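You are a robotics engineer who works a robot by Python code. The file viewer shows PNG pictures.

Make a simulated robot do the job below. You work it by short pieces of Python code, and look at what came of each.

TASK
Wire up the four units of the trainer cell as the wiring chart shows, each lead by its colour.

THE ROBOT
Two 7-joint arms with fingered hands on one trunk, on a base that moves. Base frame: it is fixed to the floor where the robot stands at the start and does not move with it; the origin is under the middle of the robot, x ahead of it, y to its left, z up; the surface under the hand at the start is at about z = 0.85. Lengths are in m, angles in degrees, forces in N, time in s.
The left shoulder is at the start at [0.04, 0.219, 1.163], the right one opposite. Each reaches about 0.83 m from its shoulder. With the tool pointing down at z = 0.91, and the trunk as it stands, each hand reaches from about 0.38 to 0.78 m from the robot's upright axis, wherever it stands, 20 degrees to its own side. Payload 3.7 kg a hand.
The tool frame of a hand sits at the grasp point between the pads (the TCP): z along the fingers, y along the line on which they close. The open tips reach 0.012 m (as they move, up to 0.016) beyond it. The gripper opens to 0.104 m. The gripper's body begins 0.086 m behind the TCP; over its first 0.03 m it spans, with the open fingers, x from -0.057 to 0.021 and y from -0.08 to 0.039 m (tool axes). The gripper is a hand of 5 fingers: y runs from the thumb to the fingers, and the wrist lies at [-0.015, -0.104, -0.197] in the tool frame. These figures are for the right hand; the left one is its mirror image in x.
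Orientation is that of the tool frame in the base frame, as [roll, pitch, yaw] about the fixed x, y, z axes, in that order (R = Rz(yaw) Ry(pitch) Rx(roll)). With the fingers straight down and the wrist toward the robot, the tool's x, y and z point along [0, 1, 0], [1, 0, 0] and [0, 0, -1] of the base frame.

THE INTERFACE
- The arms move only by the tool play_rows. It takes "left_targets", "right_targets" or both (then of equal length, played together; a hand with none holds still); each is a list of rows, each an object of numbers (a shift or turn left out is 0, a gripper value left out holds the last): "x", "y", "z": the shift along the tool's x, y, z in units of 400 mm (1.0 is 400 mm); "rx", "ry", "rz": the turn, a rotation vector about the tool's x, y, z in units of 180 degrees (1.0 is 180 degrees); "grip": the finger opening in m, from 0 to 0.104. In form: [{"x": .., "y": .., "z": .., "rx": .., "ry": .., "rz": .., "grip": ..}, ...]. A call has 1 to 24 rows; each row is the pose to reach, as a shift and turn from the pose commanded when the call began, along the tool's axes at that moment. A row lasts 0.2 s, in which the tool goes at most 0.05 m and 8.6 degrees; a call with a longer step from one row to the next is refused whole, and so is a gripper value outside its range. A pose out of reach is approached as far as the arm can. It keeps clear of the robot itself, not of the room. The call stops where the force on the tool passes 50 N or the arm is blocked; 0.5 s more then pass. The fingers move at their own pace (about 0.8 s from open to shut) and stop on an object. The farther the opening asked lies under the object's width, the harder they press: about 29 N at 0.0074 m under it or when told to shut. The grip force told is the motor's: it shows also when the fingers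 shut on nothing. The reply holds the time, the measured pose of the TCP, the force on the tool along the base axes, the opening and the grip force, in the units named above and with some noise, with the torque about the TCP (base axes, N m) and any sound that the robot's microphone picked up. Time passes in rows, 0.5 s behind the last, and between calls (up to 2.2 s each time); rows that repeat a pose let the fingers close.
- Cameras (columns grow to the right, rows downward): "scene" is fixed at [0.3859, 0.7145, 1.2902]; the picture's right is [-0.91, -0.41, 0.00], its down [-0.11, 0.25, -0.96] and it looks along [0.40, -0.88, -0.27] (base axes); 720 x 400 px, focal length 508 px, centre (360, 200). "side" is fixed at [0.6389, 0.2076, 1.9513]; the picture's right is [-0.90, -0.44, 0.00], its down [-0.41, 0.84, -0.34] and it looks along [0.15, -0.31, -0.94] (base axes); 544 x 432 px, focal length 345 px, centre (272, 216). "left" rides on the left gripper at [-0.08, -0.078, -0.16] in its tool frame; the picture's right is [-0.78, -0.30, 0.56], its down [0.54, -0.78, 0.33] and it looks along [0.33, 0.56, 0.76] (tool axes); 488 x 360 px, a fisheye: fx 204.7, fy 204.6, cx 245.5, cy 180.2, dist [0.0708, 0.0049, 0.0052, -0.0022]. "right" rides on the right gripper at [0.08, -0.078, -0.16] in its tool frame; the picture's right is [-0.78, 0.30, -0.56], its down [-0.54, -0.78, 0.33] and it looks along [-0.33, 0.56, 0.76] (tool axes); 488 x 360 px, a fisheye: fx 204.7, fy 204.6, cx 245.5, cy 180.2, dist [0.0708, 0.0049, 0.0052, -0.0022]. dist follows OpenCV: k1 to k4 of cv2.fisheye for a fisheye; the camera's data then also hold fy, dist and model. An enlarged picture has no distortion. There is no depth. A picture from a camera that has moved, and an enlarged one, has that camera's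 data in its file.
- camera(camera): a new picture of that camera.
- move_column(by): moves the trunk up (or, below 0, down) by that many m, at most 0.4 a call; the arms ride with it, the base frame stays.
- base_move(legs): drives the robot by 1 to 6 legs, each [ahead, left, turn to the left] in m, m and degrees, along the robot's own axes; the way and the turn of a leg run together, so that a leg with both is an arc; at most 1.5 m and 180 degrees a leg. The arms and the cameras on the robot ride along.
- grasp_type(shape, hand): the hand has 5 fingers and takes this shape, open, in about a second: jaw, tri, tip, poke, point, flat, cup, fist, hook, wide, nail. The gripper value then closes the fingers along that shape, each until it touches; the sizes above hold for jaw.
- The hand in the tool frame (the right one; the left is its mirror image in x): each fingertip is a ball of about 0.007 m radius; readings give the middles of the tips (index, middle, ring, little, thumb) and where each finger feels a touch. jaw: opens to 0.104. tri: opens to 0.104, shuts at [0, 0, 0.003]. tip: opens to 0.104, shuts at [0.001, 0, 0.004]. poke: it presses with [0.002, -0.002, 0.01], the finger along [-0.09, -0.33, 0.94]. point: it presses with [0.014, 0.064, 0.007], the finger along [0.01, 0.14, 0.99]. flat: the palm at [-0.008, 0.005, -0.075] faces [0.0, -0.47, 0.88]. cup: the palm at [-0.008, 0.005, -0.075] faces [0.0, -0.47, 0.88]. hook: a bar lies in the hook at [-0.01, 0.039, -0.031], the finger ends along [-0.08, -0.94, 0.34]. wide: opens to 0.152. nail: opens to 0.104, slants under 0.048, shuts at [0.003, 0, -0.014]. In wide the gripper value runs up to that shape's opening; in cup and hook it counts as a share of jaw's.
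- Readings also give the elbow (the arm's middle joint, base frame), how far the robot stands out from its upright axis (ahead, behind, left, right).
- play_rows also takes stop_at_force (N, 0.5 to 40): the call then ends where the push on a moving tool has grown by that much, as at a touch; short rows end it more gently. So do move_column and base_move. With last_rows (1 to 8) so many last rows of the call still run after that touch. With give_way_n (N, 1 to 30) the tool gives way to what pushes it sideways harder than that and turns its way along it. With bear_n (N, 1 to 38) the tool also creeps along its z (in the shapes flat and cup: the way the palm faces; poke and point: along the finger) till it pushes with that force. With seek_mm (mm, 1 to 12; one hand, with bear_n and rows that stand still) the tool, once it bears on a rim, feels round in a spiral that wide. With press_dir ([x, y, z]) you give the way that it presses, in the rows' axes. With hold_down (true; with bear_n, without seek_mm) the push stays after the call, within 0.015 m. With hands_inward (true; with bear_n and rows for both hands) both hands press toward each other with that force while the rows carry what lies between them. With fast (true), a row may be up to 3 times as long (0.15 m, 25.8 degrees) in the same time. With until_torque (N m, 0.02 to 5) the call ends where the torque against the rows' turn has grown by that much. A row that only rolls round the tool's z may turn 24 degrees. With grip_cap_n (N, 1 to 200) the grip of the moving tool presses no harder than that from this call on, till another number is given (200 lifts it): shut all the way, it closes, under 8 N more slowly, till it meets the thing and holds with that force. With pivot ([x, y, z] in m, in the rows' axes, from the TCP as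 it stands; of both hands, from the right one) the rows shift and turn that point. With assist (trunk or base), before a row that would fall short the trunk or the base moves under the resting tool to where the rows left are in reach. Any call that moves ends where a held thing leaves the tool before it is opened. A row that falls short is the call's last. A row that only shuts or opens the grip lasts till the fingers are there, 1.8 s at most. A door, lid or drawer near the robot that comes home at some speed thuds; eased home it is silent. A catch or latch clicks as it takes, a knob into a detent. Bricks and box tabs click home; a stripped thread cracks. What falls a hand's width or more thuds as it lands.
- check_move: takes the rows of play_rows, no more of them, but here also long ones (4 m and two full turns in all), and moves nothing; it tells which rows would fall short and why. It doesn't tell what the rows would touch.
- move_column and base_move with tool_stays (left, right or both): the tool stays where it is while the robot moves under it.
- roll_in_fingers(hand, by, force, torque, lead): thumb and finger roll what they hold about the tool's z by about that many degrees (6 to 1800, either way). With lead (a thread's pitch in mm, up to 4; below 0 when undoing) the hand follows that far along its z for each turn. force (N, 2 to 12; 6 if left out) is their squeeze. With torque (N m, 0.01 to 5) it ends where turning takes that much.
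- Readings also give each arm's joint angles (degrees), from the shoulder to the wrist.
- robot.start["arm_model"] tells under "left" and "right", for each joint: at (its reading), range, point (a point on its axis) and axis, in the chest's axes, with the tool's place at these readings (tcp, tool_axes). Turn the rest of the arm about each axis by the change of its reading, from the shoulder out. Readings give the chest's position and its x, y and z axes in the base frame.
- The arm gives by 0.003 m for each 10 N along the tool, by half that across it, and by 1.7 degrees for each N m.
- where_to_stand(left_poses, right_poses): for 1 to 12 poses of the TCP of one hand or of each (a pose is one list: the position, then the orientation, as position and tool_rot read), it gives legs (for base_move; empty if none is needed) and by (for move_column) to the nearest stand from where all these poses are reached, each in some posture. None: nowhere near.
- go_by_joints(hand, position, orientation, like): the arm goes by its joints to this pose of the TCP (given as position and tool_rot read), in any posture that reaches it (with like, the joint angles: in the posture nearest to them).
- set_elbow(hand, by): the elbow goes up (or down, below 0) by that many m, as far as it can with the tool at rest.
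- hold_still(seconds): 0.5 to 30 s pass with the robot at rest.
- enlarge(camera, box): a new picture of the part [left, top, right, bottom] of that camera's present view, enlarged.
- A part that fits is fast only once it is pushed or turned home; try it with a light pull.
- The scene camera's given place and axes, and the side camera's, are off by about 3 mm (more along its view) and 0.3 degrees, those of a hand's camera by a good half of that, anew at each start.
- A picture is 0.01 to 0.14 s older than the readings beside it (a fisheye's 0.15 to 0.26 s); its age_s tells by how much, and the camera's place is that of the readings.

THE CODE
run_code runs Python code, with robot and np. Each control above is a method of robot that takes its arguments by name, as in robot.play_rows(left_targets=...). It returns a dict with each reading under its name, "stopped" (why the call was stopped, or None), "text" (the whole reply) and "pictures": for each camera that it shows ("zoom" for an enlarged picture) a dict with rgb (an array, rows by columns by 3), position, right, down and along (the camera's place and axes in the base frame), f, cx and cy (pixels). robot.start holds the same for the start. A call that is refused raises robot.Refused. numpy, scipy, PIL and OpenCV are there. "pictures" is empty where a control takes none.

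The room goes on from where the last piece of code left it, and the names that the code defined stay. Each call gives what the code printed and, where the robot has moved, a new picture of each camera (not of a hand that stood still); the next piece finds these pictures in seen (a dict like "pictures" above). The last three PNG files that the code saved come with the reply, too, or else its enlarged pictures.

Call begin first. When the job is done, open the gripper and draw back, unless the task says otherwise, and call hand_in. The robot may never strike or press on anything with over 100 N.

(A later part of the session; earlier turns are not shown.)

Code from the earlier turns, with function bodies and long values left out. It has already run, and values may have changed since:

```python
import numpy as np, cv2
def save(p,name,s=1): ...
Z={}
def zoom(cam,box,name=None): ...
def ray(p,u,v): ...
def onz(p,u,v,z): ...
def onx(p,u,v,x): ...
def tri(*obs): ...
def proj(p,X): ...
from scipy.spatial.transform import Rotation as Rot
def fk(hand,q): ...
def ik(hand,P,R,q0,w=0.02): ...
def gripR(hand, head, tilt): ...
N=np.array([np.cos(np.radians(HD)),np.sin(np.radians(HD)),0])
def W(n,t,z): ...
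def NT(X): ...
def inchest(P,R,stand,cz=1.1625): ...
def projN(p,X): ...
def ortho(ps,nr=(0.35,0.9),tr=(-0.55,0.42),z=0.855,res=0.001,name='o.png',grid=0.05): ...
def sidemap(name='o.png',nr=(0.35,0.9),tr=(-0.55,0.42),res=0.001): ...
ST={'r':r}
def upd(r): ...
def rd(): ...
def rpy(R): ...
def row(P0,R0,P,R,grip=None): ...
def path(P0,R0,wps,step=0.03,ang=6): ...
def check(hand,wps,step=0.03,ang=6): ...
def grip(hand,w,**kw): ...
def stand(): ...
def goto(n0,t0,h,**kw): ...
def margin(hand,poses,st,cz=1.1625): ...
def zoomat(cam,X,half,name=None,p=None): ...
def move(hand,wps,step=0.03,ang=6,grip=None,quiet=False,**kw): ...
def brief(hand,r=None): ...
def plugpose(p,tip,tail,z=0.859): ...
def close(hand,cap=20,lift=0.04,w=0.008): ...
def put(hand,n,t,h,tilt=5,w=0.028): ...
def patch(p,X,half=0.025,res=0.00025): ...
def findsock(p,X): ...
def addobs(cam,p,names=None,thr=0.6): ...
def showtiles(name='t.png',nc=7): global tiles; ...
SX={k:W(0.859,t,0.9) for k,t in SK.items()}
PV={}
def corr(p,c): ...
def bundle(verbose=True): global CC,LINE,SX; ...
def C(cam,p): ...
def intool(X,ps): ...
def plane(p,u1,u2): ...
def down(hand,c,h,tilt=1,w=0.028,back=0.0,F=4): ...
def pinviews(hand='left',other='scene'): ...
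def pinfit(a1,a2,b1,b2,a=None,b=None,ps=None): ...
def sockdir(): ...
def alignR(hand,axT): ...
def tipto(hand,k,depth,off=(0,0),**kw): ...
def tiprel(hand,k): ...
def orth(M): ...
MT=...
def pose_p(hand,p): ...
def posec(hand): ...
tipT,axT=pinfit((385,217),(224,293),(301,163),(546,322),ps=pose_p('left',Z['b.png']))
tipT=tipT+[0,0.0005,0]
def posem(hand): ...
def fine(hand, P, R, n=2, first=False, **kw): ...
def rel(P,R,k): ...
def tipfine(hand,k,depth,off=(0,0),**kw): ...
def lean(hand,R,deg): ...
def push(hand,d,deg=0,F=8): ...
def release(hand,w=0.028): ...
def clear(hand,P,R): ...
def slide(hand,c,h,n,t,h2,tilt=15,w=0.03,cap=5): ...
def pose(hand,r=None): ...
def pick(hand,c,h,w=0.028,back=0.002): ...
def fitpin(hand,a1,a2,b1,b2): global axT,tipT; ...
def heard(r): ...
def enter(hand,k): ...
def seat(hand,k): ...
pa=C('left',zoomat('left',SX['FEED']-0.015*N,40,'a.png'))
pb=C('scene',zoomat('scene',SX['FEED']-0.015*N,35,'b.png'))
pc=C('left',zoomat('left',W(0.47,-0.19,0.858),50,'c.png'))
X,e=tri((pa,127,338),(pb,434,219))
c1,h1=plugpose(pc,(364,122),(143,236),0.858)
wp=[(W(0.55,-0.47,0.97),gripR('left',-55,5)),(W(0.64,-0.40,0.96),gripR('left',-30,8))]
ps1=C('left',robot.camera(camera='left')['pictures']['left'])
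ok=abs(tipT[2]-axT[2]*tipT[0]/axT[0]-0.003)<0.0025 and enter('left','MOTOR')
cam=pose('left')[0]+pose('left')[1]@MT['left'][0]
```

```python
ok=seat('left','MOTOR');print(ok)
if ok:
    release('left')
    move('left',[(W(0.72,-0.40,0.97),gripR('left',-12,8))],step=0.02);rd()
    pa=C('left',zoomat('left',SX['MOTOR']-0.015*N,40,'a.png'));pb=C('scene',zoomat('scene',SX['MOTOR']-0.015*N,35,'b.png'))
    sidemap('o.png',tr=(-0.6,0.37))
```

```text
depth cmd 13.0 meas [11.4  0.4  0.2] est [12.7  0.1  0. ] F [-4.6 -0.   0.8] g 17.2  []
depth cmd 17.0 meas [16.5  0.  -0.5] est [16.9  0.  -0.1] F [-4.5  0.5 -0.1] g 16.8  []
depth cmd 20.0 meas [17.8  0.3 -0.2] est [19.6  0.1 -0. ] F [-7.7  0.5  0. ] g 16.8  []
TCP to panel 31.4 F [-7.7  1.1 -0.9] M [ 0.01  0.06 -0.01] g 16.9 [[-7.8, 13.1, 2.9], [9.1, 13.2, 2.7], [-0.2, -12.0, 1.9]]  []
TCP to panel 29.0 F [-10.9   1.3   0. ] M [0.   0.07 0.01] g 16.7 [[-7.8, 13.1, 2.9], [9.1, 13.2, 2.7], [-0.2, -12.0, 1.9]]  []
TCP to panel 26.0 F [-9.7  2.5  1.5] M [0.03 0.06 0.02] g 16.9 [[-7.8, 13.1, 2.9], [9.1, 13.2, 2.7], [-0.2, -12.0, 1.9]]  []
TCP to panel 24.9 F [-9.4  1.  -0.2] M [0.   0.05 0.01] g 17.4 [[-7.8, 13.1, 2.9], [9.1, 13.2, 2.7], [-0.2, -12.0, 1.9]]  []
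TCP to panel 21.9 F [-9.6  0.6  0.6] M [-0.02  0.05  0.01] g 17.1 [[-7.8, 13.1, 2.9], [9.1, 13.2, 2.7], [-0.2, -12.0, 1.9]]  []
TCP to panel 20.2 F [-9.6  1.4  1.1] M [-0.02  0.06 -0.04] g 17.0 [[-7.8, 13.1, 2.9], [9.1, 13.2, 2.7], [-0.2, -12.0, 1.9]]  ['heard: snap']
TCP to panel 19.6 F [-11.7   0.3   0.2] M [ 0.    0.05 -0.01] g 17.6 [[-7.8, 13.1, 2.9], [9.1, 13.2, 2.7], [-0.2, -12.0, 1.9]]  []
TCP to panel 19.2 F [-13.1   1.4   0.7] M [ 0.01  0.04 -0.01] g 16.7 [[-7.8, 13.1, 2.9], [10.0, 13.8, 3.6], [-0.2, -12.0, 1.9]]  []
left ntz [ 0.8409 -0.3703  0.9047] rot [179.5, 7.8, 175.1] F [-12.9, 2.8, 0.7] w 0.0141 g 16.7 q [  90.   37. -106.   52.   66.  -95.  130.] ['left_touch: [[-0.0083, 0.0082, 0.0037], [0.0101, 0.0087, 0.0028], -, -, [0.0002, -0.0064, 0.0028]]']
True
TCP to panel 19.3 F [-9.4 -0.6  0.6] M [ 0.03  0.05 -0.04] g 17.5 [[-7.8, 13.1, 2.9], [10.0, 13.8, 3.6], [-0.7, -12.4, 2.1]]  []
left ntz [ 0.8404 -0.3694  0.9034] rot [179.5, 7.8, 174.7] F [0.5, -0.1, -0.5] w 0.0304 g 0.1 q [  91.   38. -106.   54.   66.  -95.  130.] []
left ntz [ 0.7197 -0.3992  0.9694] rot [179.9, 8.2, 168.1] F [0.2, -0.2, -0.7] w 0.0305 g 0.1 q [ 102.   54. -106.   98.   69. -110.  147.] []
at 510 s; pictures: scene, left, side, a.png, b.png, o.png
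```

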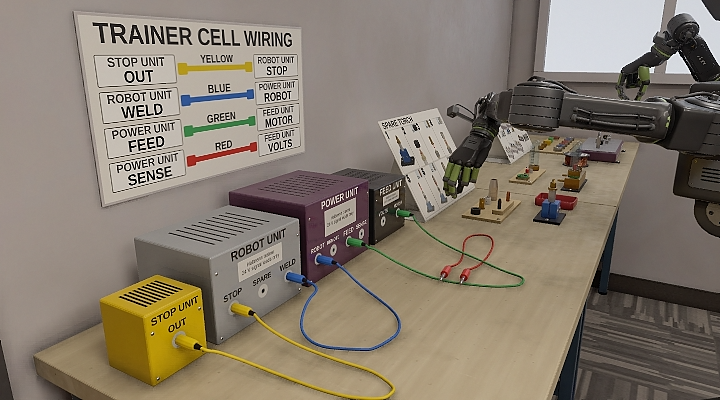

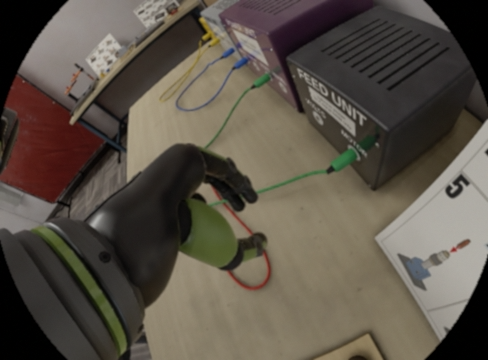

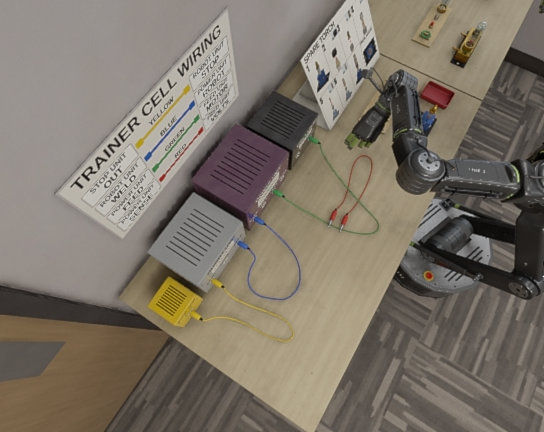

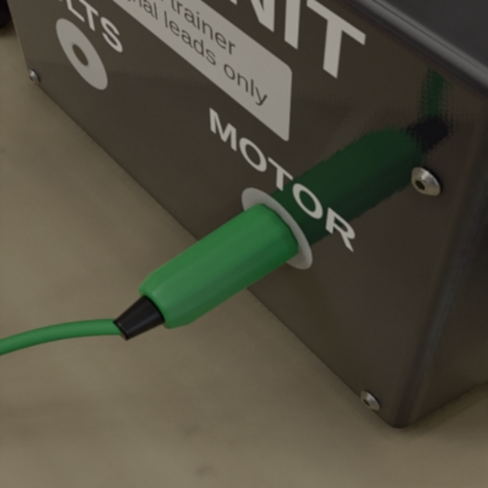

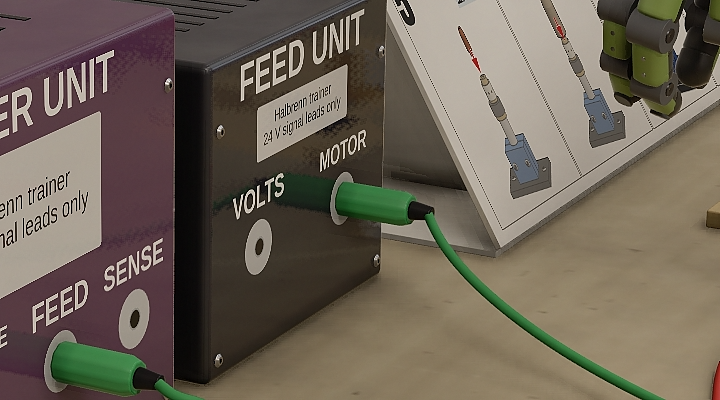

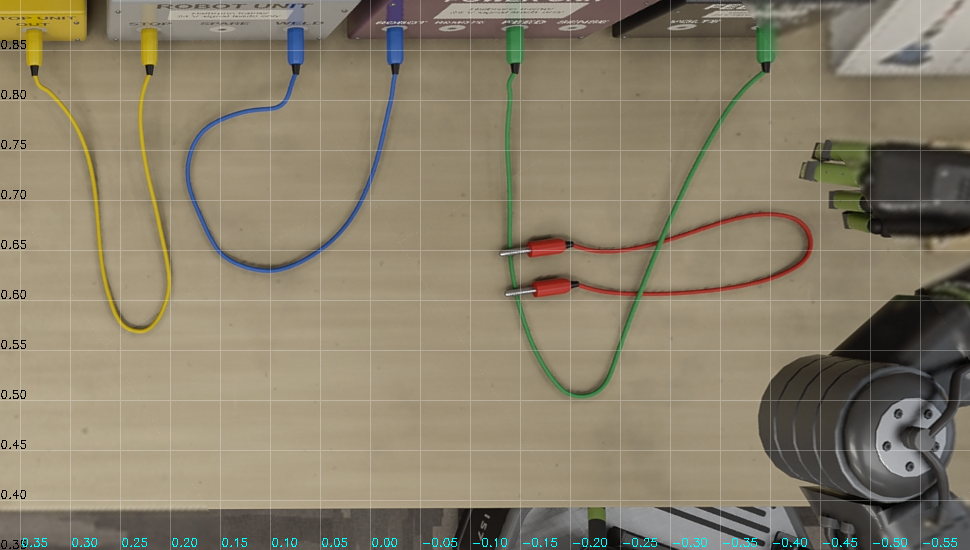

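```python
X,e=tri((pa,120,328),(pb,429,212));print('tail',(X-SX['MOTOR'])@sockdir(),NT(X),e)
def relpose(p,yaw=0):
    x,y,h=ST['r']['robot x, y, heading'];Rb=Rot.from_euler('z',h,degrees=True).as_matrix()
    return Rb@np.array(p)+[x,y,0],Rot.from_euler('xyz',[180,0,90+h+yaw],degrees=True).as_matrix()
wp=[(W(0.66,-0.42,1.05),gripR('left',-40,5)),relpose([0.42,0.2,1.12])]
check('left',wp)
move('left',wp)
poses=[(W(0.652,-0.175,0.862),gripR('right',92,1)),(W(0.64,-0.2,0.96),gripR('right',90,3)),(W(0.69,-0.24,0.93),gripR('right',45,5)),(W(0.745,-0.28,0.9),gripR('right',10,20)),(W(0.845,-0.29,0.903),gripR('right',-6,7)),(W(0.845,-0.185,0.903),gripR('right',-6,7))]
for st in [(0.135,-0.03,20),(0.135,-0.06,20),(0.12,-0.03,25)]:
    print(st)
    for m in margin('right',poses,st):print('   ',m)
```

```text
tail -0.04300275080362174 [ 0.818  -0.3696  0.9001] [0.0005, 0.0005]
every row is in reach
left fingertips at the last pose, as now bent (base frame): [[0.549, -0.632, 1.117], [0.556, -0.618, 1.116], [0.538, -0.59, 1.176], [0.542, -0.58, 1.182], [0.514, -0.606, 1.118]]
left ntz [ 0.5971 -0.5546  1.1197] rot [179.7, -0.1, 63.5] F [-0.3, 0.0, -0.3] w 0.0305 g 0.0 q [127.  59. -99. 125.  85. -83.  67.] []
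(0.135, -0.03, 20)
    (np.float64(0.0), 20, array([  59.,   74.,  -77.,  124., -142.,   65., -107.]))
    (np.float64(0.0), 13, array([  70.,   83.,  -71.,  130., -124.,   72., -114.]))
    (np.float64(0.0), 24, array([  89.,   72.,  -97.,  119., -130.,   90.,  -70.]))
    (np.float64(0.0), 23, array([  89.,   66., -104.,  106., -133.,   91.,  -35.]))
    (np.float64(0.0), 23, array([  91.,   40., -110.,   52., -112.,   91.,  -53.]))
    (np.float64(0.0), 20, array([  91.,   25., -111.,   44., -107.,   95.,  -49.]))
(0.135, -0.06, 20)
    (np.float64(0.0), 20, array([  65.,   69.,  -83.,  123., -143.,   68., -103.]))
    (np.float64(0.0), 13, array([  79.,   78.,  -80.,  130., -126.,   75., -109.]))
    (np.float64(0.0), 23, array([  94.,   66., -103.,  118., -129.,   91.,  -66.]))
    (np.float64(0.0), 22, array([  92.,   61., -109.,  105., -131.,   92.,  -31.]))
    (np.float64(0.0), 22, array([  92.,   36., -110.,   51., -110.,   92.,  -52.]))
    (np.float64(0.0), 19, array([  90.,   20., -111.,   38., -107.,   95.,  -49.]))
(0.12, -0.03, 25)
    (np.float64(0.0), 19, array([  49.,   81.,  -68.,  124., -141.,   63., -107.]))
    (np.float64(0.0), 13, array([  -4.,  106.,   -7.,  130., -121.,   54., -104.]))
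    (np.float64(0.0), 24, array([  82.,   79.,  -89.,  119., -131.,   90.,  -73.]))
    (np.float64(0.0), 23, array([  84.,   73.,  -99.,  106., -135.,   92.,  -37.]))
    (np.float64(0.0), 23, array([  91.,   47., -109.,   53., -113.,   91.,  -54.]))
    (np.float64(0.0), 20, array([  91.,   32., -111.,   46., -108.,   94.,  -49.]))
at 514 s; pictures: scene, left, side
```

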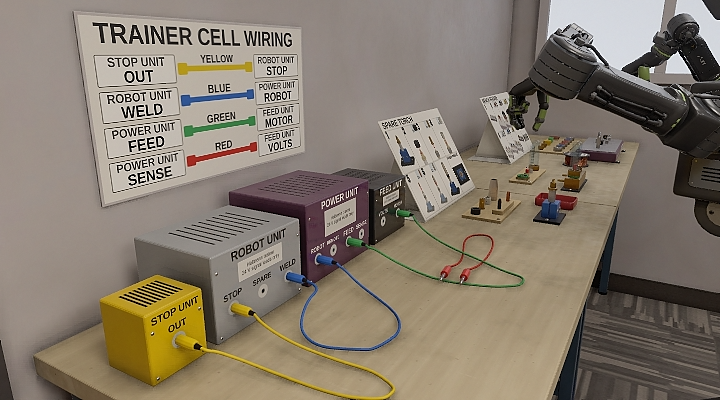

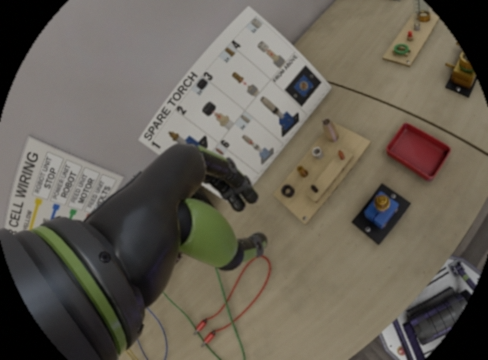

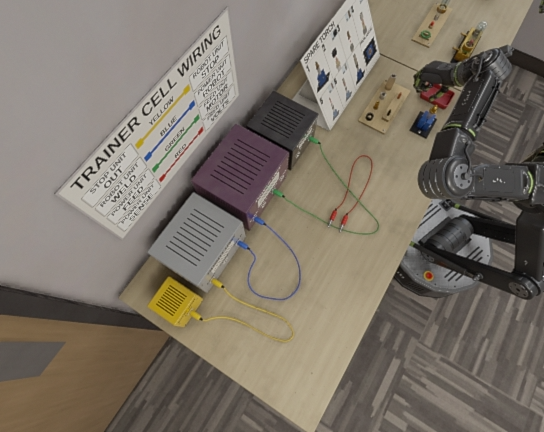

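```python
goto(0.13,-0.03,20)
brief('right')
wp=[(W(0.62,-0.22,1.05),gripR('right',92,3)),(W(0.63,-0.21,0.955),gripR('right',90,3))]
check('right',wp)
move('right',wp,grip=0.028);rd()
pc=C('right',zoomat('right',W(0.632,-0.165,0.858),50,'c.png'))
for k in ('SENSE','VOLTS','REMOTE','SPARE'): addobs('right',zoomat('right',SX[k],40),[k])
```

```text
stand [ 0.1286 -0.0302 19.95  ] None
right ntz [ 0.5923 -0.1631  1.1602] rot [180.0, 0.0, 103.7] F [0.1, -0.2, -0.1] w 0.0183 g 0.0 q [  83.   62.  -34.  123.  -99.  113. -130.] []
every row is in reach
right fingertips at the last pose, as now bent (base frame): [[0.619, -0.268, 0.952], [0.619, -0.286, 0.951], [0.596, -0.305, 1.01], [0.595, -0.317, 1.016], [0.586, -0.277, 0.953]]
right ntz [ 0.6295 -0.2095  0.9552] rot [-179.8, -3.3, 90.4] F [-0.1, 0.3, 0.5] w 0.028 g 0.1 q [  52.   86.  -53.  131. -124.   70. -115.] []
right SENSE [ 0.8602 -0.1853  0.8987] 0.9
right REMOTE [ 0.8598 -0.0704  0.8992] 0.9
right SPARE [0.8589 0.1489 0.9   ] 0.84
at 522 s; pictures: scene, right, left, side, c.png
```

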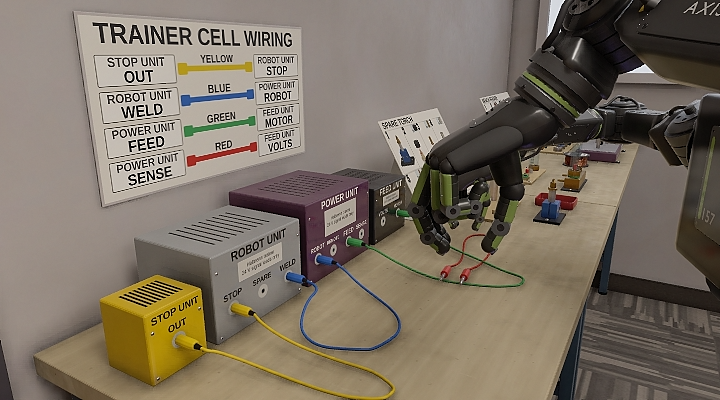

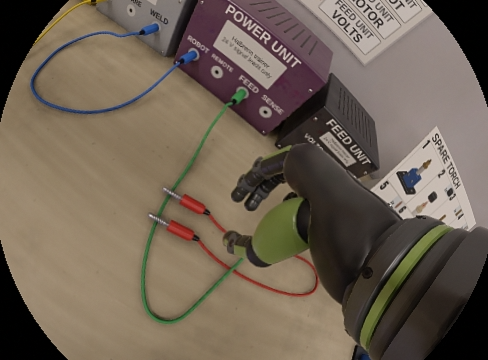

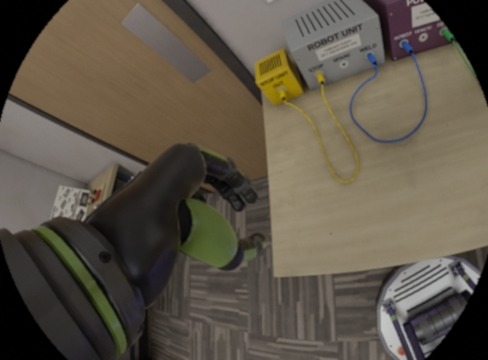

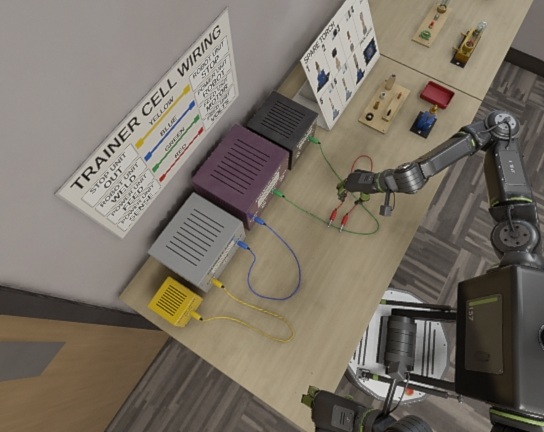

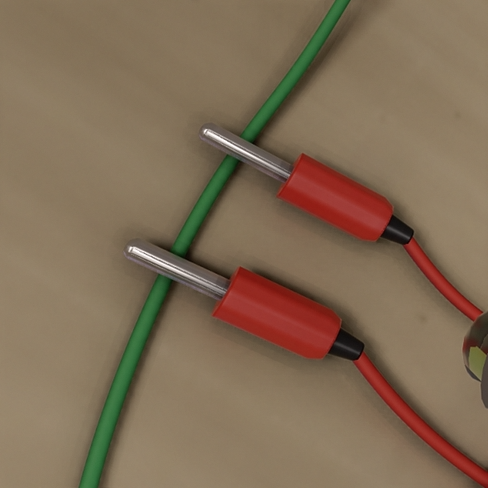

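```python
wp=[relpose([0.40,0.16,1.21])]
check('left',wp);move('left',wp)
c1,h1=plugpose(pc,(203,129),(411,237),0.858);c2,h2=plugpose(pc,(129,247),(361,352),0.858)
R=gripR('right',h1,1)
zz=down('right',c1+R[:,1]*0.002,h1,tilt=1,w=0.026,back=0.002)
P,R=pose('right')
zoomat('right',P+0.01*R[:,0],45,'a.png');zoomat('scene',P,35,'b.png')
```

```text
every row is in reach
left fingertips at the last pose, as now bent (base frame): [[0.497, 0.203, 1.207], [0.493, 0.219, 1.206], [0.462, 0.229, 1.266], [0.459, 0.239, 1.272], [0.453, 0.201, 1.208]]
left ntz [0.4498 0.2573 1.2095] rot [-179.8, 0.0, 103.7] F [0.6, 0.1, -0.2] w 0.0305 g 0.0 q [136.  47. -92. 115.  98. -92.  68.] []
len 0.0734 centre ntz [ 0.6509 -0.1779  0.858 ] head 91.5
len 0.0731 centre ntz [ 0.6111 -0.1833  0.858 ] head 92.0
!! err 0.0054 stopped in row 11 (right hand): the force on the tool changed by as much as was asked; the commanded pose now lies on the row's line, as far along as 
right ntz [ 0.6539 -0.1767  0.8611] rot [180.0, -0.8, 91.5] F [-0.2, 0.0, 0.5] w 0.027 g 0.1 q [  45.   72.  -60.  123. -142.   69. -112.] ['right_touch: [-, -, -, -, [0.0032, -0.0237, 0.0115]]']
at 528 s; pictures: scene, right, left, side, a.png, b.png
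```

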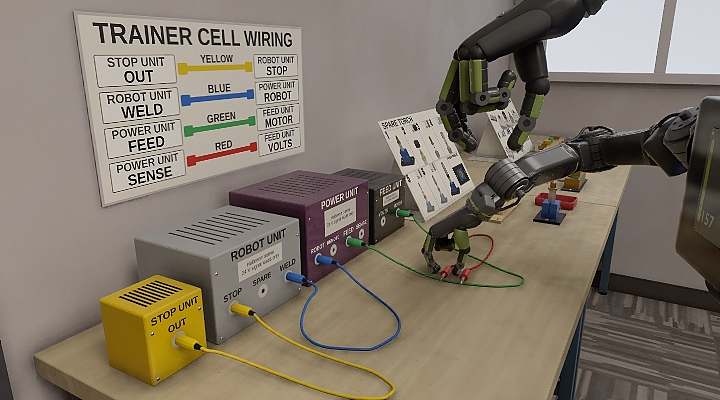

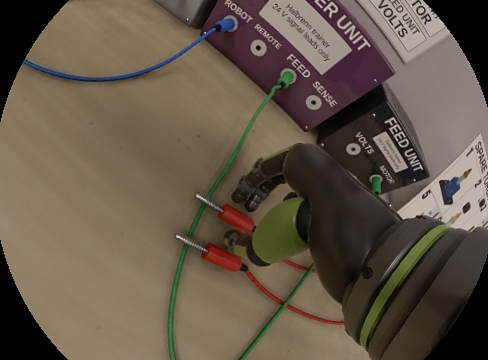

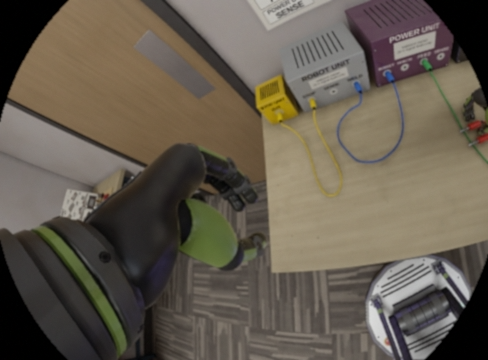

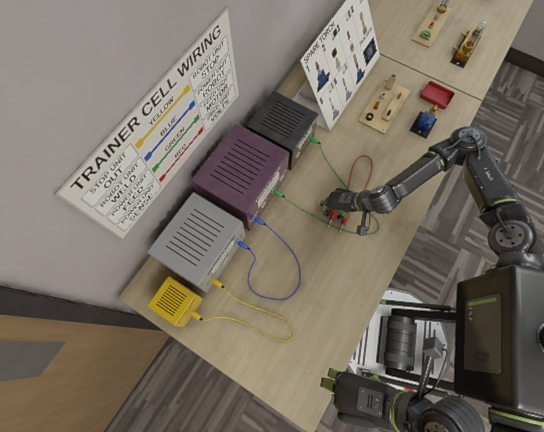

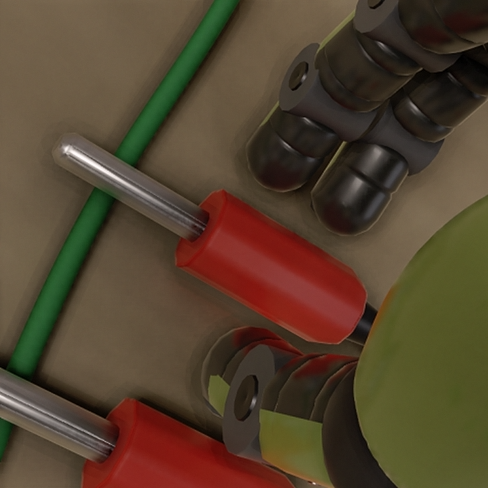

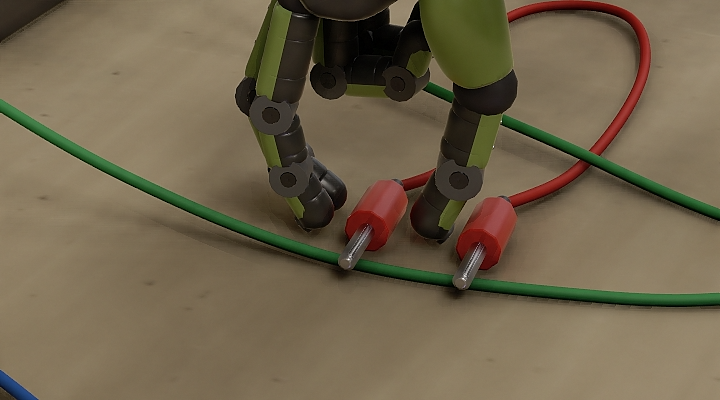

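```python
a=C('right',Z['a.png']);ps=pose_p('right',Z['a.png'])
fr=intool(onz(a,198,226,0.858),ps);print(fr,intool(onz(a,60,146,0.858),ps))
def nudge(hand,dx=0,dy=0,dz=0):
    return upd(robot.play_rows(**{hand+'_targets':[{'x':dx/0.4,'y':dy/0.4,'z':dz/0.4}]*2}))
def finish_pick(hand):
    nudge(hand,dz=0.0008)
    grip(hand,0.008,grip_cap_n=16)
    P,R=pose(hand)
    move(hand,[(P+[0,0,0.012],R)],step=0.004,quiet=True)
    grip(hand,0.006,grip_cap_n=17);print(np.round(np.array(ST['r'][hand+'_fingertips'])[[0,1,4]]*1000,1).tolist())
dx=fr[0]-0.0195
if abs(dx)>0.001:
    nudge('right',dz=-0.001);nudge('right',dx=dx);nudge('right',dz=0.001)
finish_pick('right')
wp=[(W(0.66,-0.19,0.90),gripR('right',85,3)),(W(0.70,-0.23,0.905),gripR('right',50,10)),(W(0.745,-0.27,0.90),gripR('right',18,15))]
check('right',wp)
move('right',wp,step=0.012,ang=5);rd();pinviews('right')
for k in ('SENSE','VOLTS'): addobs('right',zoomat('right',SX[k],40),[k])
```

```text
[ 0.0195 -0.0027  0.0044] [ 0.0482 -0.003   0.0048]
right ntz [ 0.6542 -0.1782  0.8612] rot [179.9, -0.8, 91.4] F [-0.3, 0.5, 3.1] w 0.0111 g 15.1 q [  45.   73.  -60.  123. -142.   68. -112.] ['right_touch: [[0.0086, 0.0071, 0.0049], [-0.0091, 0.0062, 0.0032], -, -, [-0.0003, -0.0097, 0.003]]']
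right ntz [ 0.6527 -0.1788  0.8732] rot [179.9, -0.8, 91.5] F [-0.8, -0.3, -0.7] w 0.0103 g 17.0 q [  46.   73.  -59.  124. -140.   70. -112.] ['right_touch: [[0.0087, 0.0067, 0.0044], [-0.0095, 0.0062, 0.0041], -, -, [-0.0001, -0.0102, 0.0036]]']
[[8.3, 10.1, 4.5], [-8.9, 10.6, 3.8], [0.1, -15.6, 3.2]]
every row is in reach
right fingertips at the last pose, as now bent (base frame): [[0.723, -0.355, 0.898], [0.707, -0.362, 0.894], [0.671, -0.358, 0.956], [0.658, -0.36, 0.958], [0.707, -0.334, 0.897]]
right ntz [ 0.7448 -0.2689  0.8999] rot [-179.7, -15.0, 18.1] F [-0.1, 0.0, -0.2] w 0.0103 g 16.3 q [  50.   62.  -52.  104. -146.  102.  -60.] ['right_touch: [[0.0086, 0.0061, 0.0038], [-0.0083, 0.0047, 0.0048], -, -, [0.0013, -0.01, 0.003]]']
right SENSE [ 0.8602 -0.1844  0.8992] 0.9
right VOLTS [ 0.8606 -0.2891  0.8989] 0.87
at 537 s; pictures: scene, right, side, b.png, c.png
```

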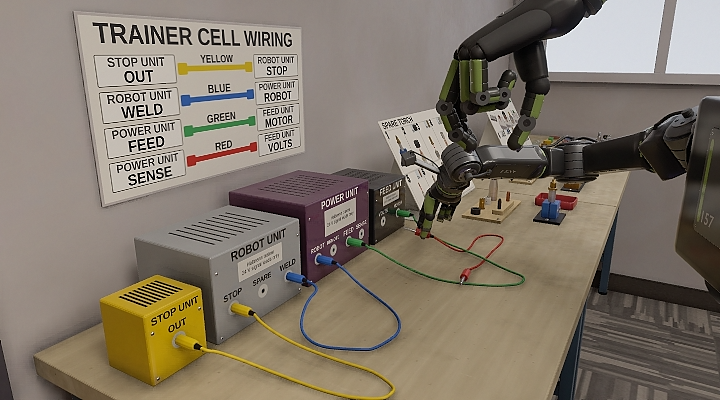

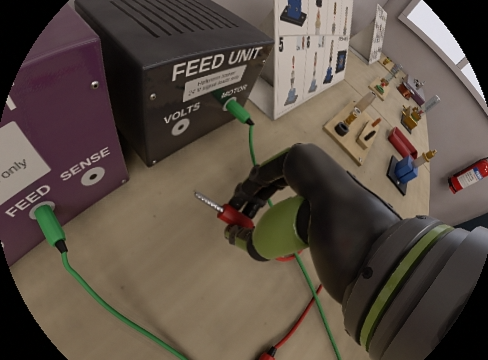

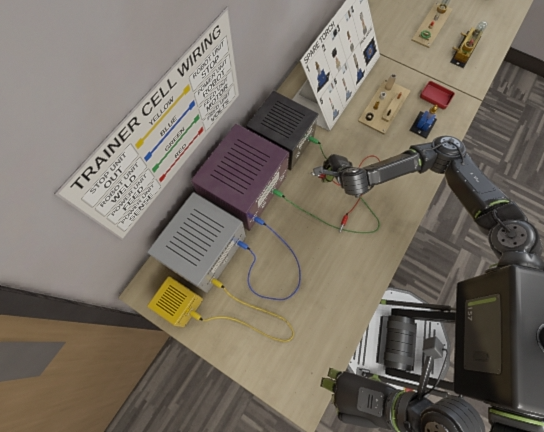

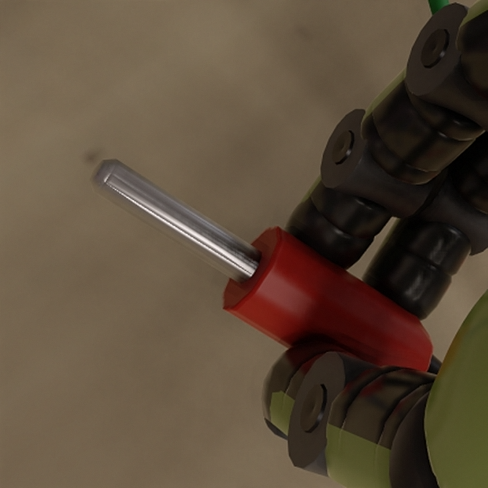

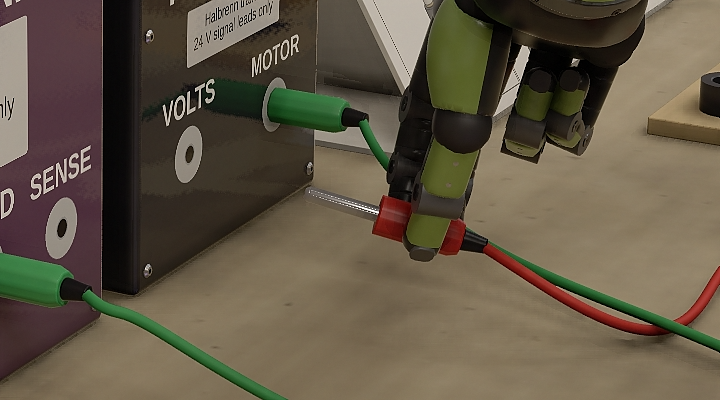

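```python
bundle(False);print(LINE,CC['right'][:3]*1000,np.degrees(CC['right'][3:]))
PV['a']=C('right',Z['b.png']);PV['b']=C('scene',Z['c.png'])
fitpin('right',(101,174),(253,266),(307,193),(485,245))
check('right',[(SX['VOLTS']-0.08*N,gripR('right',-6,2)),(SX['VOLTS']-0.015*N,gripR('right',-6,8))])
ok=abs(tipT[2]-axT[2]*tipT[0]/axT[0]-0.003)<0.003 and enter('right','VOLTS')
print(ok)
zoomat('scene',SX['VOLTS'],35,'b.png');zoomat('side',SX['VOLTS'],36,'c.png')
```

```text
[ 0.0007  0.0006  0.0043 -0.0003] [-0.1915 -0.6221 -1.3051] [-0.0351  0.0831 -0.1506]
tip [ 0.0485 -0.0014  0.004 ] [0.0001, 0.0001] axis [ 1.      0.0018 -0.0037] pitch -0.2 yaw 0.1 at x=0 [ 0.     -0.0015  0.0042]
every row is in reach
right fingertips at the last pose, as now bent (base frame): [[0.818, -0.391, 0.897], [0.8, -0.39, 0.896], [0.776, -0.373, 0.961], [0.764, -0.37, 0.964], [0.813, -0.366, 0.897]]
right ntz [ 0.7769 -0.2904  0.904 ] rot [-179.7, 0.0, -6.1] F [0.4, 0.4, -0.5] w 0.0098 g 15.5 q [  71.   48.  -68.   70. -135.  115.  -59.] ['right_touch: [[0.0085, 0.0065, 0.0042], [-0.0093, 0.0053, 0.0041], -, -, [0.0006, -0.0097, 0.0032]]']
depth cmd -22.0 meas [-21.9  -0.9   0.4] est [-22.   -0.5   0.2] F [-0.  -0.9  0. ] g 16.8  []
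depth cmd -17.0 meas [-16.8  -0.3   0.3] est [-16.9  -0.1   0.1] F [-0.1 -0.6 -0.3] g 16.1  []
depth cmd -13.0 meas [-14.1  -0.9  -0.3] est [-13.3  -0.2  -0.1] F [-0.7 -0.1 -0.7] g 16.5  []
depth cmd -10.0 meas [-9.8  0.7  0.3] est [-10.    0.1   0.1] F [ 0.  -0.3 -0.1] g 15.6  []
depth cmd -7.0 meas [-5.9  0.3 -0.2] est [-6.8  0.1 -0. ] F [ 0.8 -0.2 -1. ] g 14.5  []
depth cmd -4.0 meas [-4.3  0.2 -0.7] est [-4.1  0.  -0.1] F [ 0.5 -0.  -0.5] g 14.0  []
depth cmd 8.0 meas [ 7.9 -0.5 -0.5] est [ 8.  -0.1 -0.1] F [-0.   1.1 -0.2] g 14.6  []
True
at 547 s; pictures: scene, right, side, b.png, c.png
```

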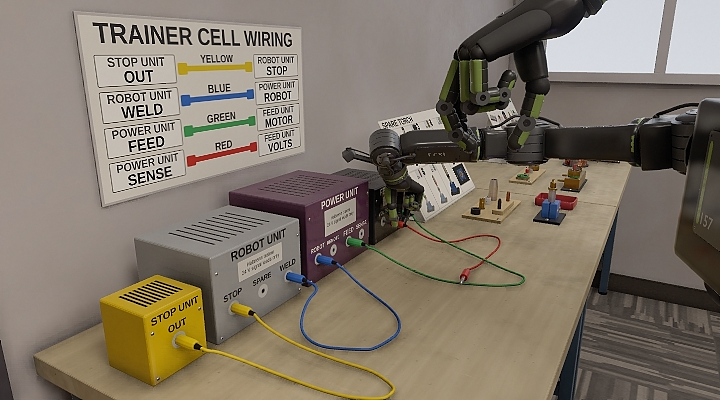

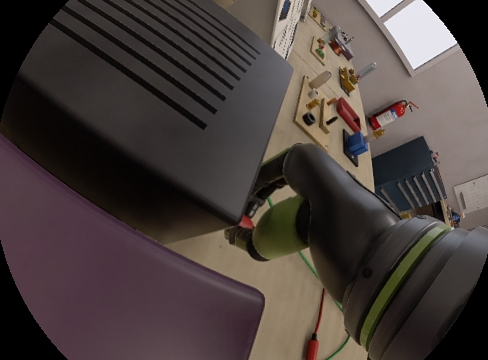

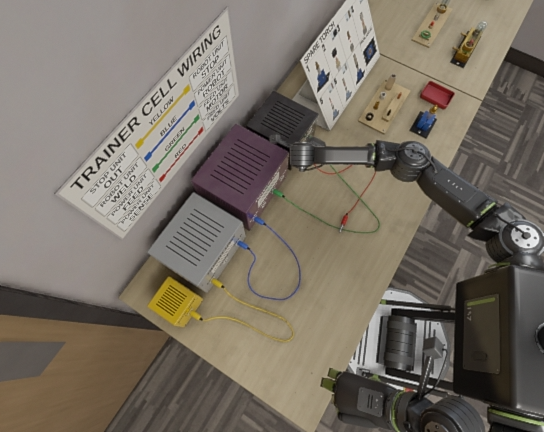

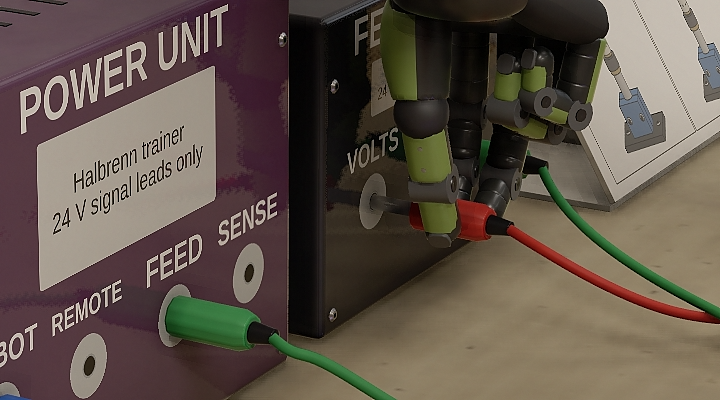

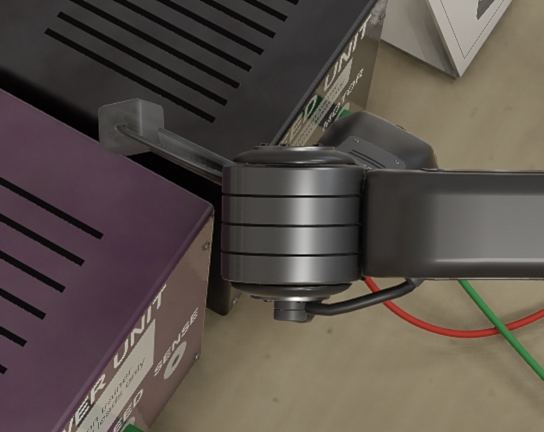

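```python
brief('right')
ok=seat('right','VOLTS');print(ok)
if ok:
    release('right')
    move('right',[(W(0.72,-0.26,0.97),gripR('right',20,8))],step=0.02);rd()
    pa=C('right',zoomat('right',SX['VOLTS']-0.015*N,40,'a.png'));pb=C('scene',zoomat('scene',SX['VOLTS']-0.015*N,35,'b.png'))
    move('right',[(W(0.61,-0.22,0.955),gripR('right',88,3))],step=0.02);rd()
    pc=C('right',zoomat('right',W(0.611,-0.175,0.858),50,'c.png'))
```

```text
right ntz [ 0.8196 -0.2908  0.9032] rot [180.0, 0.1, -5.7] F [0.1, 1.1, -0.2] w 0.0097 g 14.6 q [  80.   41.  -80.   52. -130.  106.  -64.] ['right_touch: [[0.0087, 0.0052, 0.0039], [-0.0079, 0.0057, 0.0043], -, -, [0.0007, -0.0103, 0.0026]]']
depth cmd 13.0 meas [11.2  0.3 -0.7] est [12.6  0.1 -0.1] F [-2.9 -0.9 -0.3] g 15.2  []
depth cmd 17.0 meas [17.7 -0.1 -0.4] est [17.1 -0.  -0.1] F [-2.8 -1.3  0.1] g 17.0  []
depth cmd 20.0 meas [17.4 -0.4  0.1] est [19.5 -0.1  0. ] F [-6.3 -1.3 -0.1] g 17.0  []
TCP to panel 30.1 F [-6.6 -0.5 -1. ] M [-0.03  0.06  0.  ] g 17.1 [[9.2, 10.3, 3.6], [-8.4, 9.9, 2.0], [-0.3, -15.7, 3.5]]  []
TCP to panel 28.0 F [-9.8 -0.4 -1.3] M [-0.01  0.1   0.  ] g 17.0 [[9.3, 9.6, 3.4], [-8.4, 9.9, 2.0], [-0.3, -15.7, 3.5]]  []
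TCP to panel 25.1 F [-9.7 -0.6 -1.7] M [-0.01  0.05 -0.02] g 17.2 [[9.3, 9.6, 3.4], [-8.4, 9.9, 2.0], [-0.3, -15.7, 3.5]]  []
TCP to panel 22.3 F [-9.8 -0.7 -0.5] M [0.01 0.08 0.  ] g 16.5 [[9.3, 9.6, 3.4], [-8.4, 9.9, 2.0], [-0.3, -15.7, 3.5]]  []
TCP to panel 21.5 F [-9.8 -1.2 -0.9] M [-0.02  0.06 -0.02] g 17.1 [[9.3, 9.6, 3.4], [-8.4, 9.9, 2.0], [-0.3, -15.7, 3.5]]  []
TCP to panel 19.1 F [-8.6 -1.2 -0.1] M [-0.03  0.03  0.  ] g 17.2 [[9.2, 9.9, 3.1], [-8.4, 9.9, 2.0], [-0.3, -15.7, 3.5]]  []
TCP to panel 18.3 F [-9.  -0.3 -1.1] M [ 0.01  0.08 -0.01] g 16.9 [[8.9, 10.3, 2.2], [-8.4, 9.9, 2.0], [-0.3, -15.7, 3.5]]  ['heard: snap']
TCP to panel 17.8 F [-12.3  -0.4  -0.9] M [-0.02  0.07  0.  ] g 16.5 [[7.9, 10.3, 2.8], [-8.4, 9.9, 2.0], [-0.3, -15.7, 3.5]]  []
TCP to panel 15.8 F [-16.1   0.   -1.6] M [-0.02  0.06  0.  ] g 16.6 [[7.9, 10.3, 2.8], [-8.4, 9.9, 2.0], [-0.3, -15.7, 3.5]]  []
right ntz [ 0.8445 -0.2922  0.9033] rot [179.7, -5.3, -5.8] F [-16.0, 1.8, -1.6] w 0.0109 g 16.6 q [  80.   39.  -81.   48. -133.  100.  -62.] ['right_touch: [[0.0077, 0.0054, 0.0029], [-0.0079, 0.0058, 0.0038], -, -, [0.0001, -0.0107, 0.0024]]']
True
TCP to panel 16.1 F [-9.9 -0.6 -0.3] M [-0.02  0.04  0.05] g 17.3 [[8.5, 10.4, 2.4], [-10.2, 10.8, 2.7], [-0.3, -15.7, 3.5]]  []
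right ntz [ 0.8439 -0.2928  0.903 ] rot [179.8, -4.8, -5.7] F [-1.3, 0.4, 0.2] w 0.0286 g 0.0 q [  80.   40.  -81.   49. -132.  101.  -62.] []
right ntz [ 0.7191 -0.2591  0.9698] rot [-179.5, -8.2, 19.7] F [-0.3, 0.3, 0.4] w 0.0286 g 0.1 q [  82.   65.  -78.  107. -128.  109.  -59.] []
right ntz [ 0.6117 -0.2198  0.9533] rot [180.0, -2.8, 88.2] F [-0.9, 0.3, 0.6] w 0.0286 g 0.0 q [  77.   89.  -78.  136. -124.   71. -111.] []
at 570 s; pictures: scene, right, side, a.png, b.png, c.png
```

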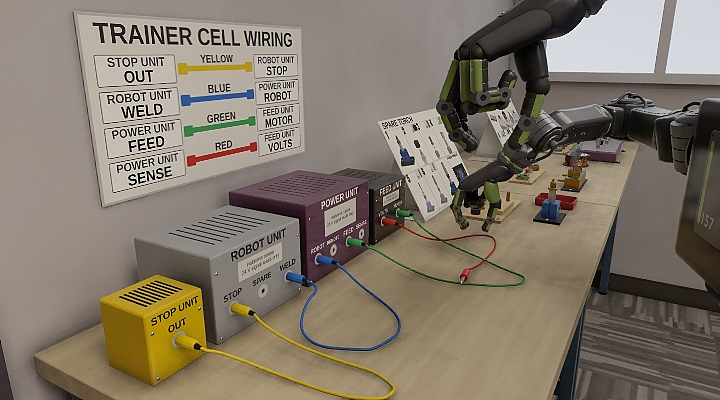

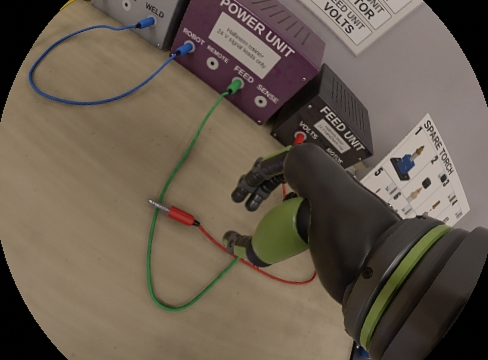

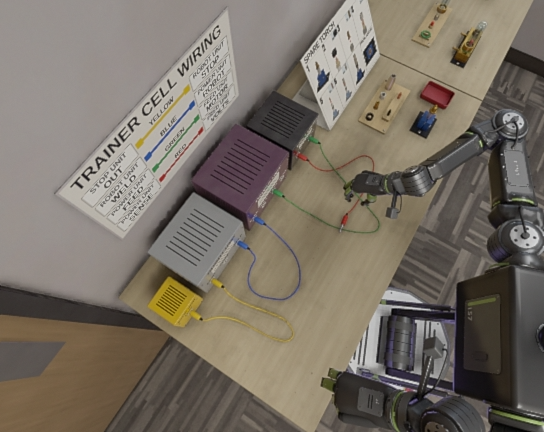

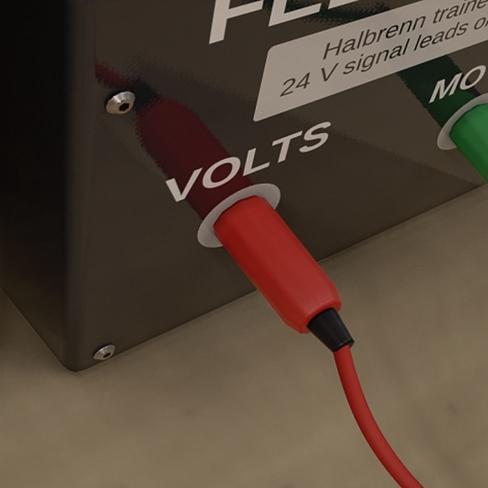

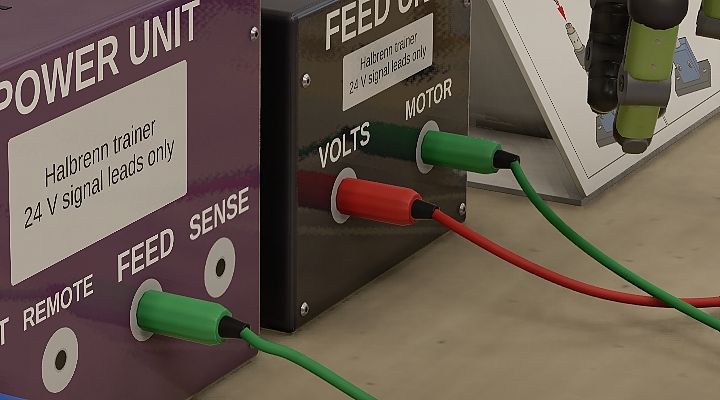

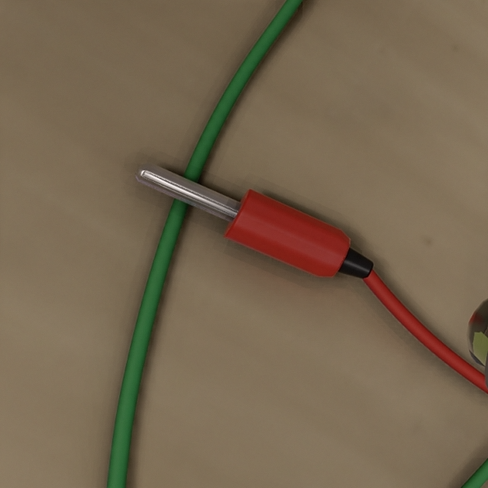

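```python
X,e=tri((pa,343,345),(pb,433,212));print('tail',(X-SX['VOLTS'])@sockdir(),NT(X),e)
c2,h2=plugpose(pc,(139,174),(370,270),0.858)
if pick('right',c2,h2,back=0.0025):
    wp=[(W(0.63,-0.19,0.90),gripR('right',85,3)),(W(0.69,-0.20,0.91),gripR('right',50,10)),(W(0.745,-0.195,0.905),gripR('right',18,15))]
    check('right',wp)
    move('right',wp,step=0.012,ang=5);rd();pinviews('right')
    addobs('right',zoomat('right',SX['SENSE'],40),['SENSE'])
```

```text
tail -0.04174117948870334 [ 0.8192 -0.291   0.8989] [0.0005, 0.0005]
len 0.0731 centre ntz [ 0.612  -0.1818  0.858 ] head 93.0
!! err 0.0056 stopped in row 11 (right hand): the force on the tool changed by as much as was asked; the commanded pose now lies on the row's line, as far along as 
right ntz [ 0.612 -0.185  0.862] rot [-180.0, -1.0, 92.9] F [0.1, -1.3, -0.1] w 0.0292 g 0.1 q [  65.   80.  -85.  132. -143.   65. -103.] []
right ntz [ 0.6119 -0.1844  0.8615] rot [-180.0, -1.0, 92.9] F [-0.2, 0.2, 0.9] w 0.0172 g 16.5 q [  65.   80.  -85.  132. -144.   64. -103.] ['right_touch: [[0.008, 0.0105, 0.0032], [-0.0085, 0.0092, 0.0027], -, -, [0.0016, -0.0057, 0.0022]]']
right ntz [ 0.6127 -0.1845  0.8724] rot [180.0, -1.0, 93.0] F [-0.1, -0.4, 0.5] w 0.0172 g 17.0 q [  66.   80.  -84.  132. -141.   66. -104.] ['right_touch: [[0.0082, 0.0104, 0.0027], [-0.0093, 0.0092, 0.0033], -, -, [0.0011, -0.0066, 0.0024]]']
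[[8.0, 14.2, 2.8], [-9.4, 13.8, 2.5], [0.3, -10.6, 0.6]]
every row is in reach
right fingertips at the last pose, as now bent (base frame): [[0.731, -0.285, 0.904], [0.715, -0.29, 0.9], [0.678, -0.283, 0.962], [0.666, -0.287, 0.964], [0.716, -0.264, 0.905]]
right ntz [ 0.7444 -0.1938  0.9067] rot [-179.9, -15.1, 18.2] F [0.5, -1.5, -0.5] w 0.0169 g 16.7 q [  71.   54.  -76.  102. -139.  105.  -48.] ['right_touch: [[0.0089, 0.0091, 0.0032], [-0.0092, 0.0095, 0.0032], -, -, [0.0006, -0.0055, 0.0023]]']
right SENSE [ 0.8605 -0.1855  0.8993] 0.91
at 583 s; pictures: scene, right, side, b.png, c.png
```

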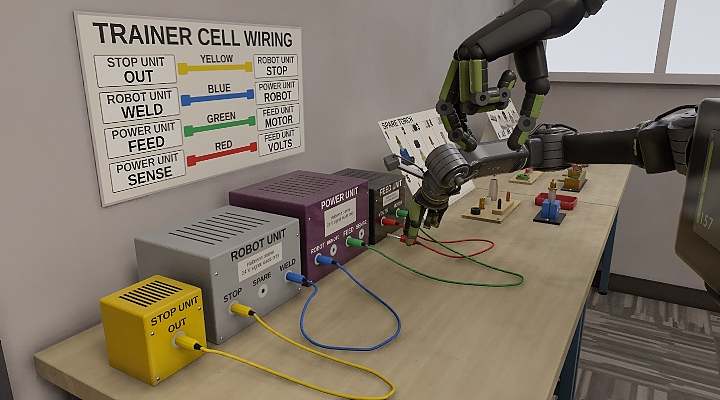

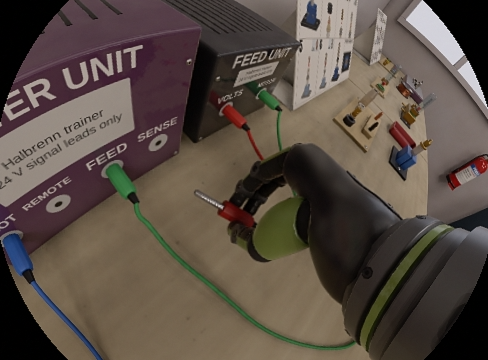

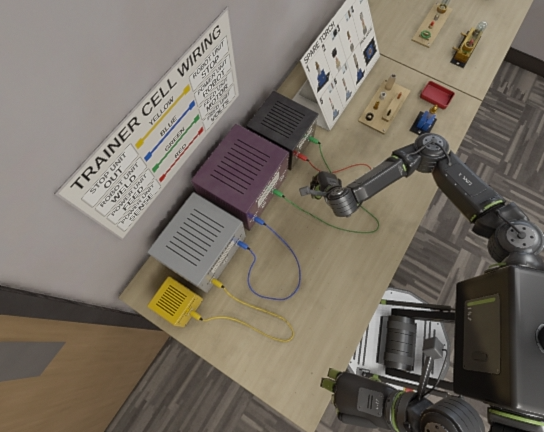

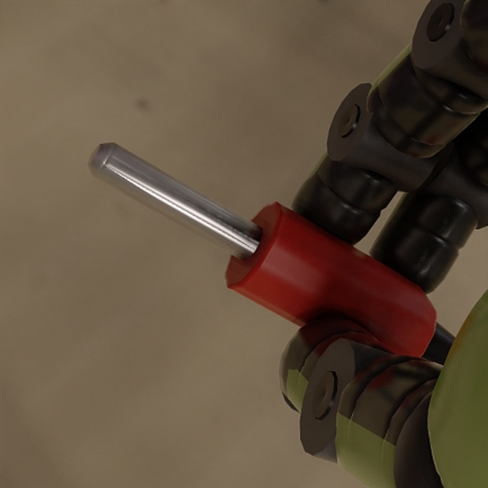

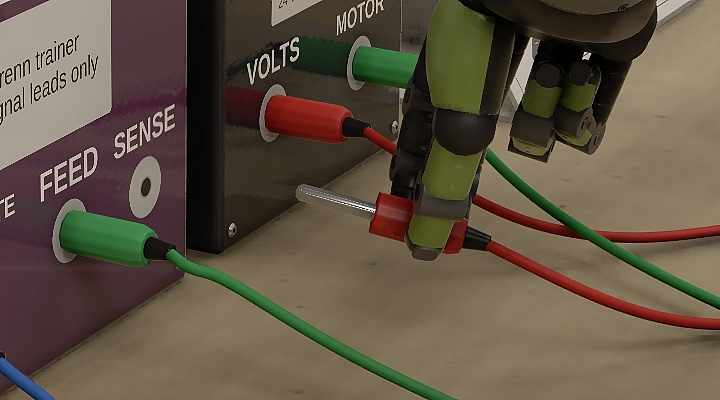

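```python
fitpin('right',(98,158),(256,243),(298,192),(488,243))
upd(robot.set_elbow(hand='right',by=0.06));brief('right')
ok=abs(tipT[2]-axT[2]*tipT[0]/axT[0]-0.003)<0.003 and enter('right','SENSE')
print(ok);brief('right')
zoomat('scene',SX['SENSE'],35,'b.png');zoomat('left',SX['SENSE'],35,'c.png')
```

```text
tip [0.0499 0.0001 0.005 ] [0.0003, 0.0003] axis [ 0.9985 -0.0554 -0.0037] pitch -0.2 yaw -3.2 at x=0 [0.     0.0029 0.0052]
right ntz [ 0.7441 -0.1938  0.9066] rot [180.0, -15.0, 18.3] F [-0.6, 0.0, 0.1] w 0.017 g 16.9 q [  90.   54. -101.  102. -128.   96.  -40.] ['right_touch: [[0.0085, 0.0088, 0.0026], [-0.0095, 0.0084, 0.0028], -, -, [0.0009, -0.0062, 0.0024]]']
right ntz [ 0.7762 -0.1821  0.9043] rot [-179.8, 0.4, -9.1] F [0.6, -0.3, -0.3] w 0.017 g 17.4 q [  91.   33. -102.   61. -108.  108.  -42.] ['right_touch: [[0.0075, 0.0083, 0.0033], [-0.0097, 0.0097, 0.0031], -, -, [0.0011, -0.0062, 0.0021]]']
depth cmd -22.0 meas [-21.5  -0.    0.7] est [-21.8  -0.    0.3] F [-0.2 -0.  -1. ] g 16.7  []
depth cmd -17.0 meas [-16.1  -0.2  -0. ] est [-16.7  -0.1  -0. ] F [-0.1 -0.4 -0.2] g 16.8  []
depth cmd -13.0 meas [-13.5   0.3   0.2] est [-13.1   0.1   0. ] F [ 0.3 -0.3  0.3] g 17.2  []
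depth cmd -10.0 meas [-10.1  -0.3   0.8] est [-10.   -0.1   0.2] F [ 0.1 -0.1 -0.1] g 17.3  []
depth cmd -7.0 meas [-7.2  0.8 -1. ] est [-7.   0.2 -0.2] F [-0.7 -0.2 -0.8] g 17.0  []
depth cmd -4.0 meas [-3.6 -1.   0.7] est [-3.9 -0.2  0.1] F [-1.2  0.2 -0.3] g 16.5  []
depth cmd 8.0 meas [ 8.  -0.3 -0.1] est [ 8.  -0.1 -0. ] F [ 0.2  0.3 -0.4] g 17.0  []
True
right ntz [ 0.8181 -0.1815  0.9048] rot [179.9, 0.3, -9.0] F [0.2, 0.3, -0.4] w 0.0171 g 17.0 q [  89.   24. -103.   40. -109.  104.  -54.] ['right_touch: [[0.0085, 0.0089, 0.0022], [-0.009, 0.0098, 0.0026], -, -, [0.0004, -0.0077, 0.0016]]']
at 593 s; pictures: scene, right, side, b.png, c.png
```

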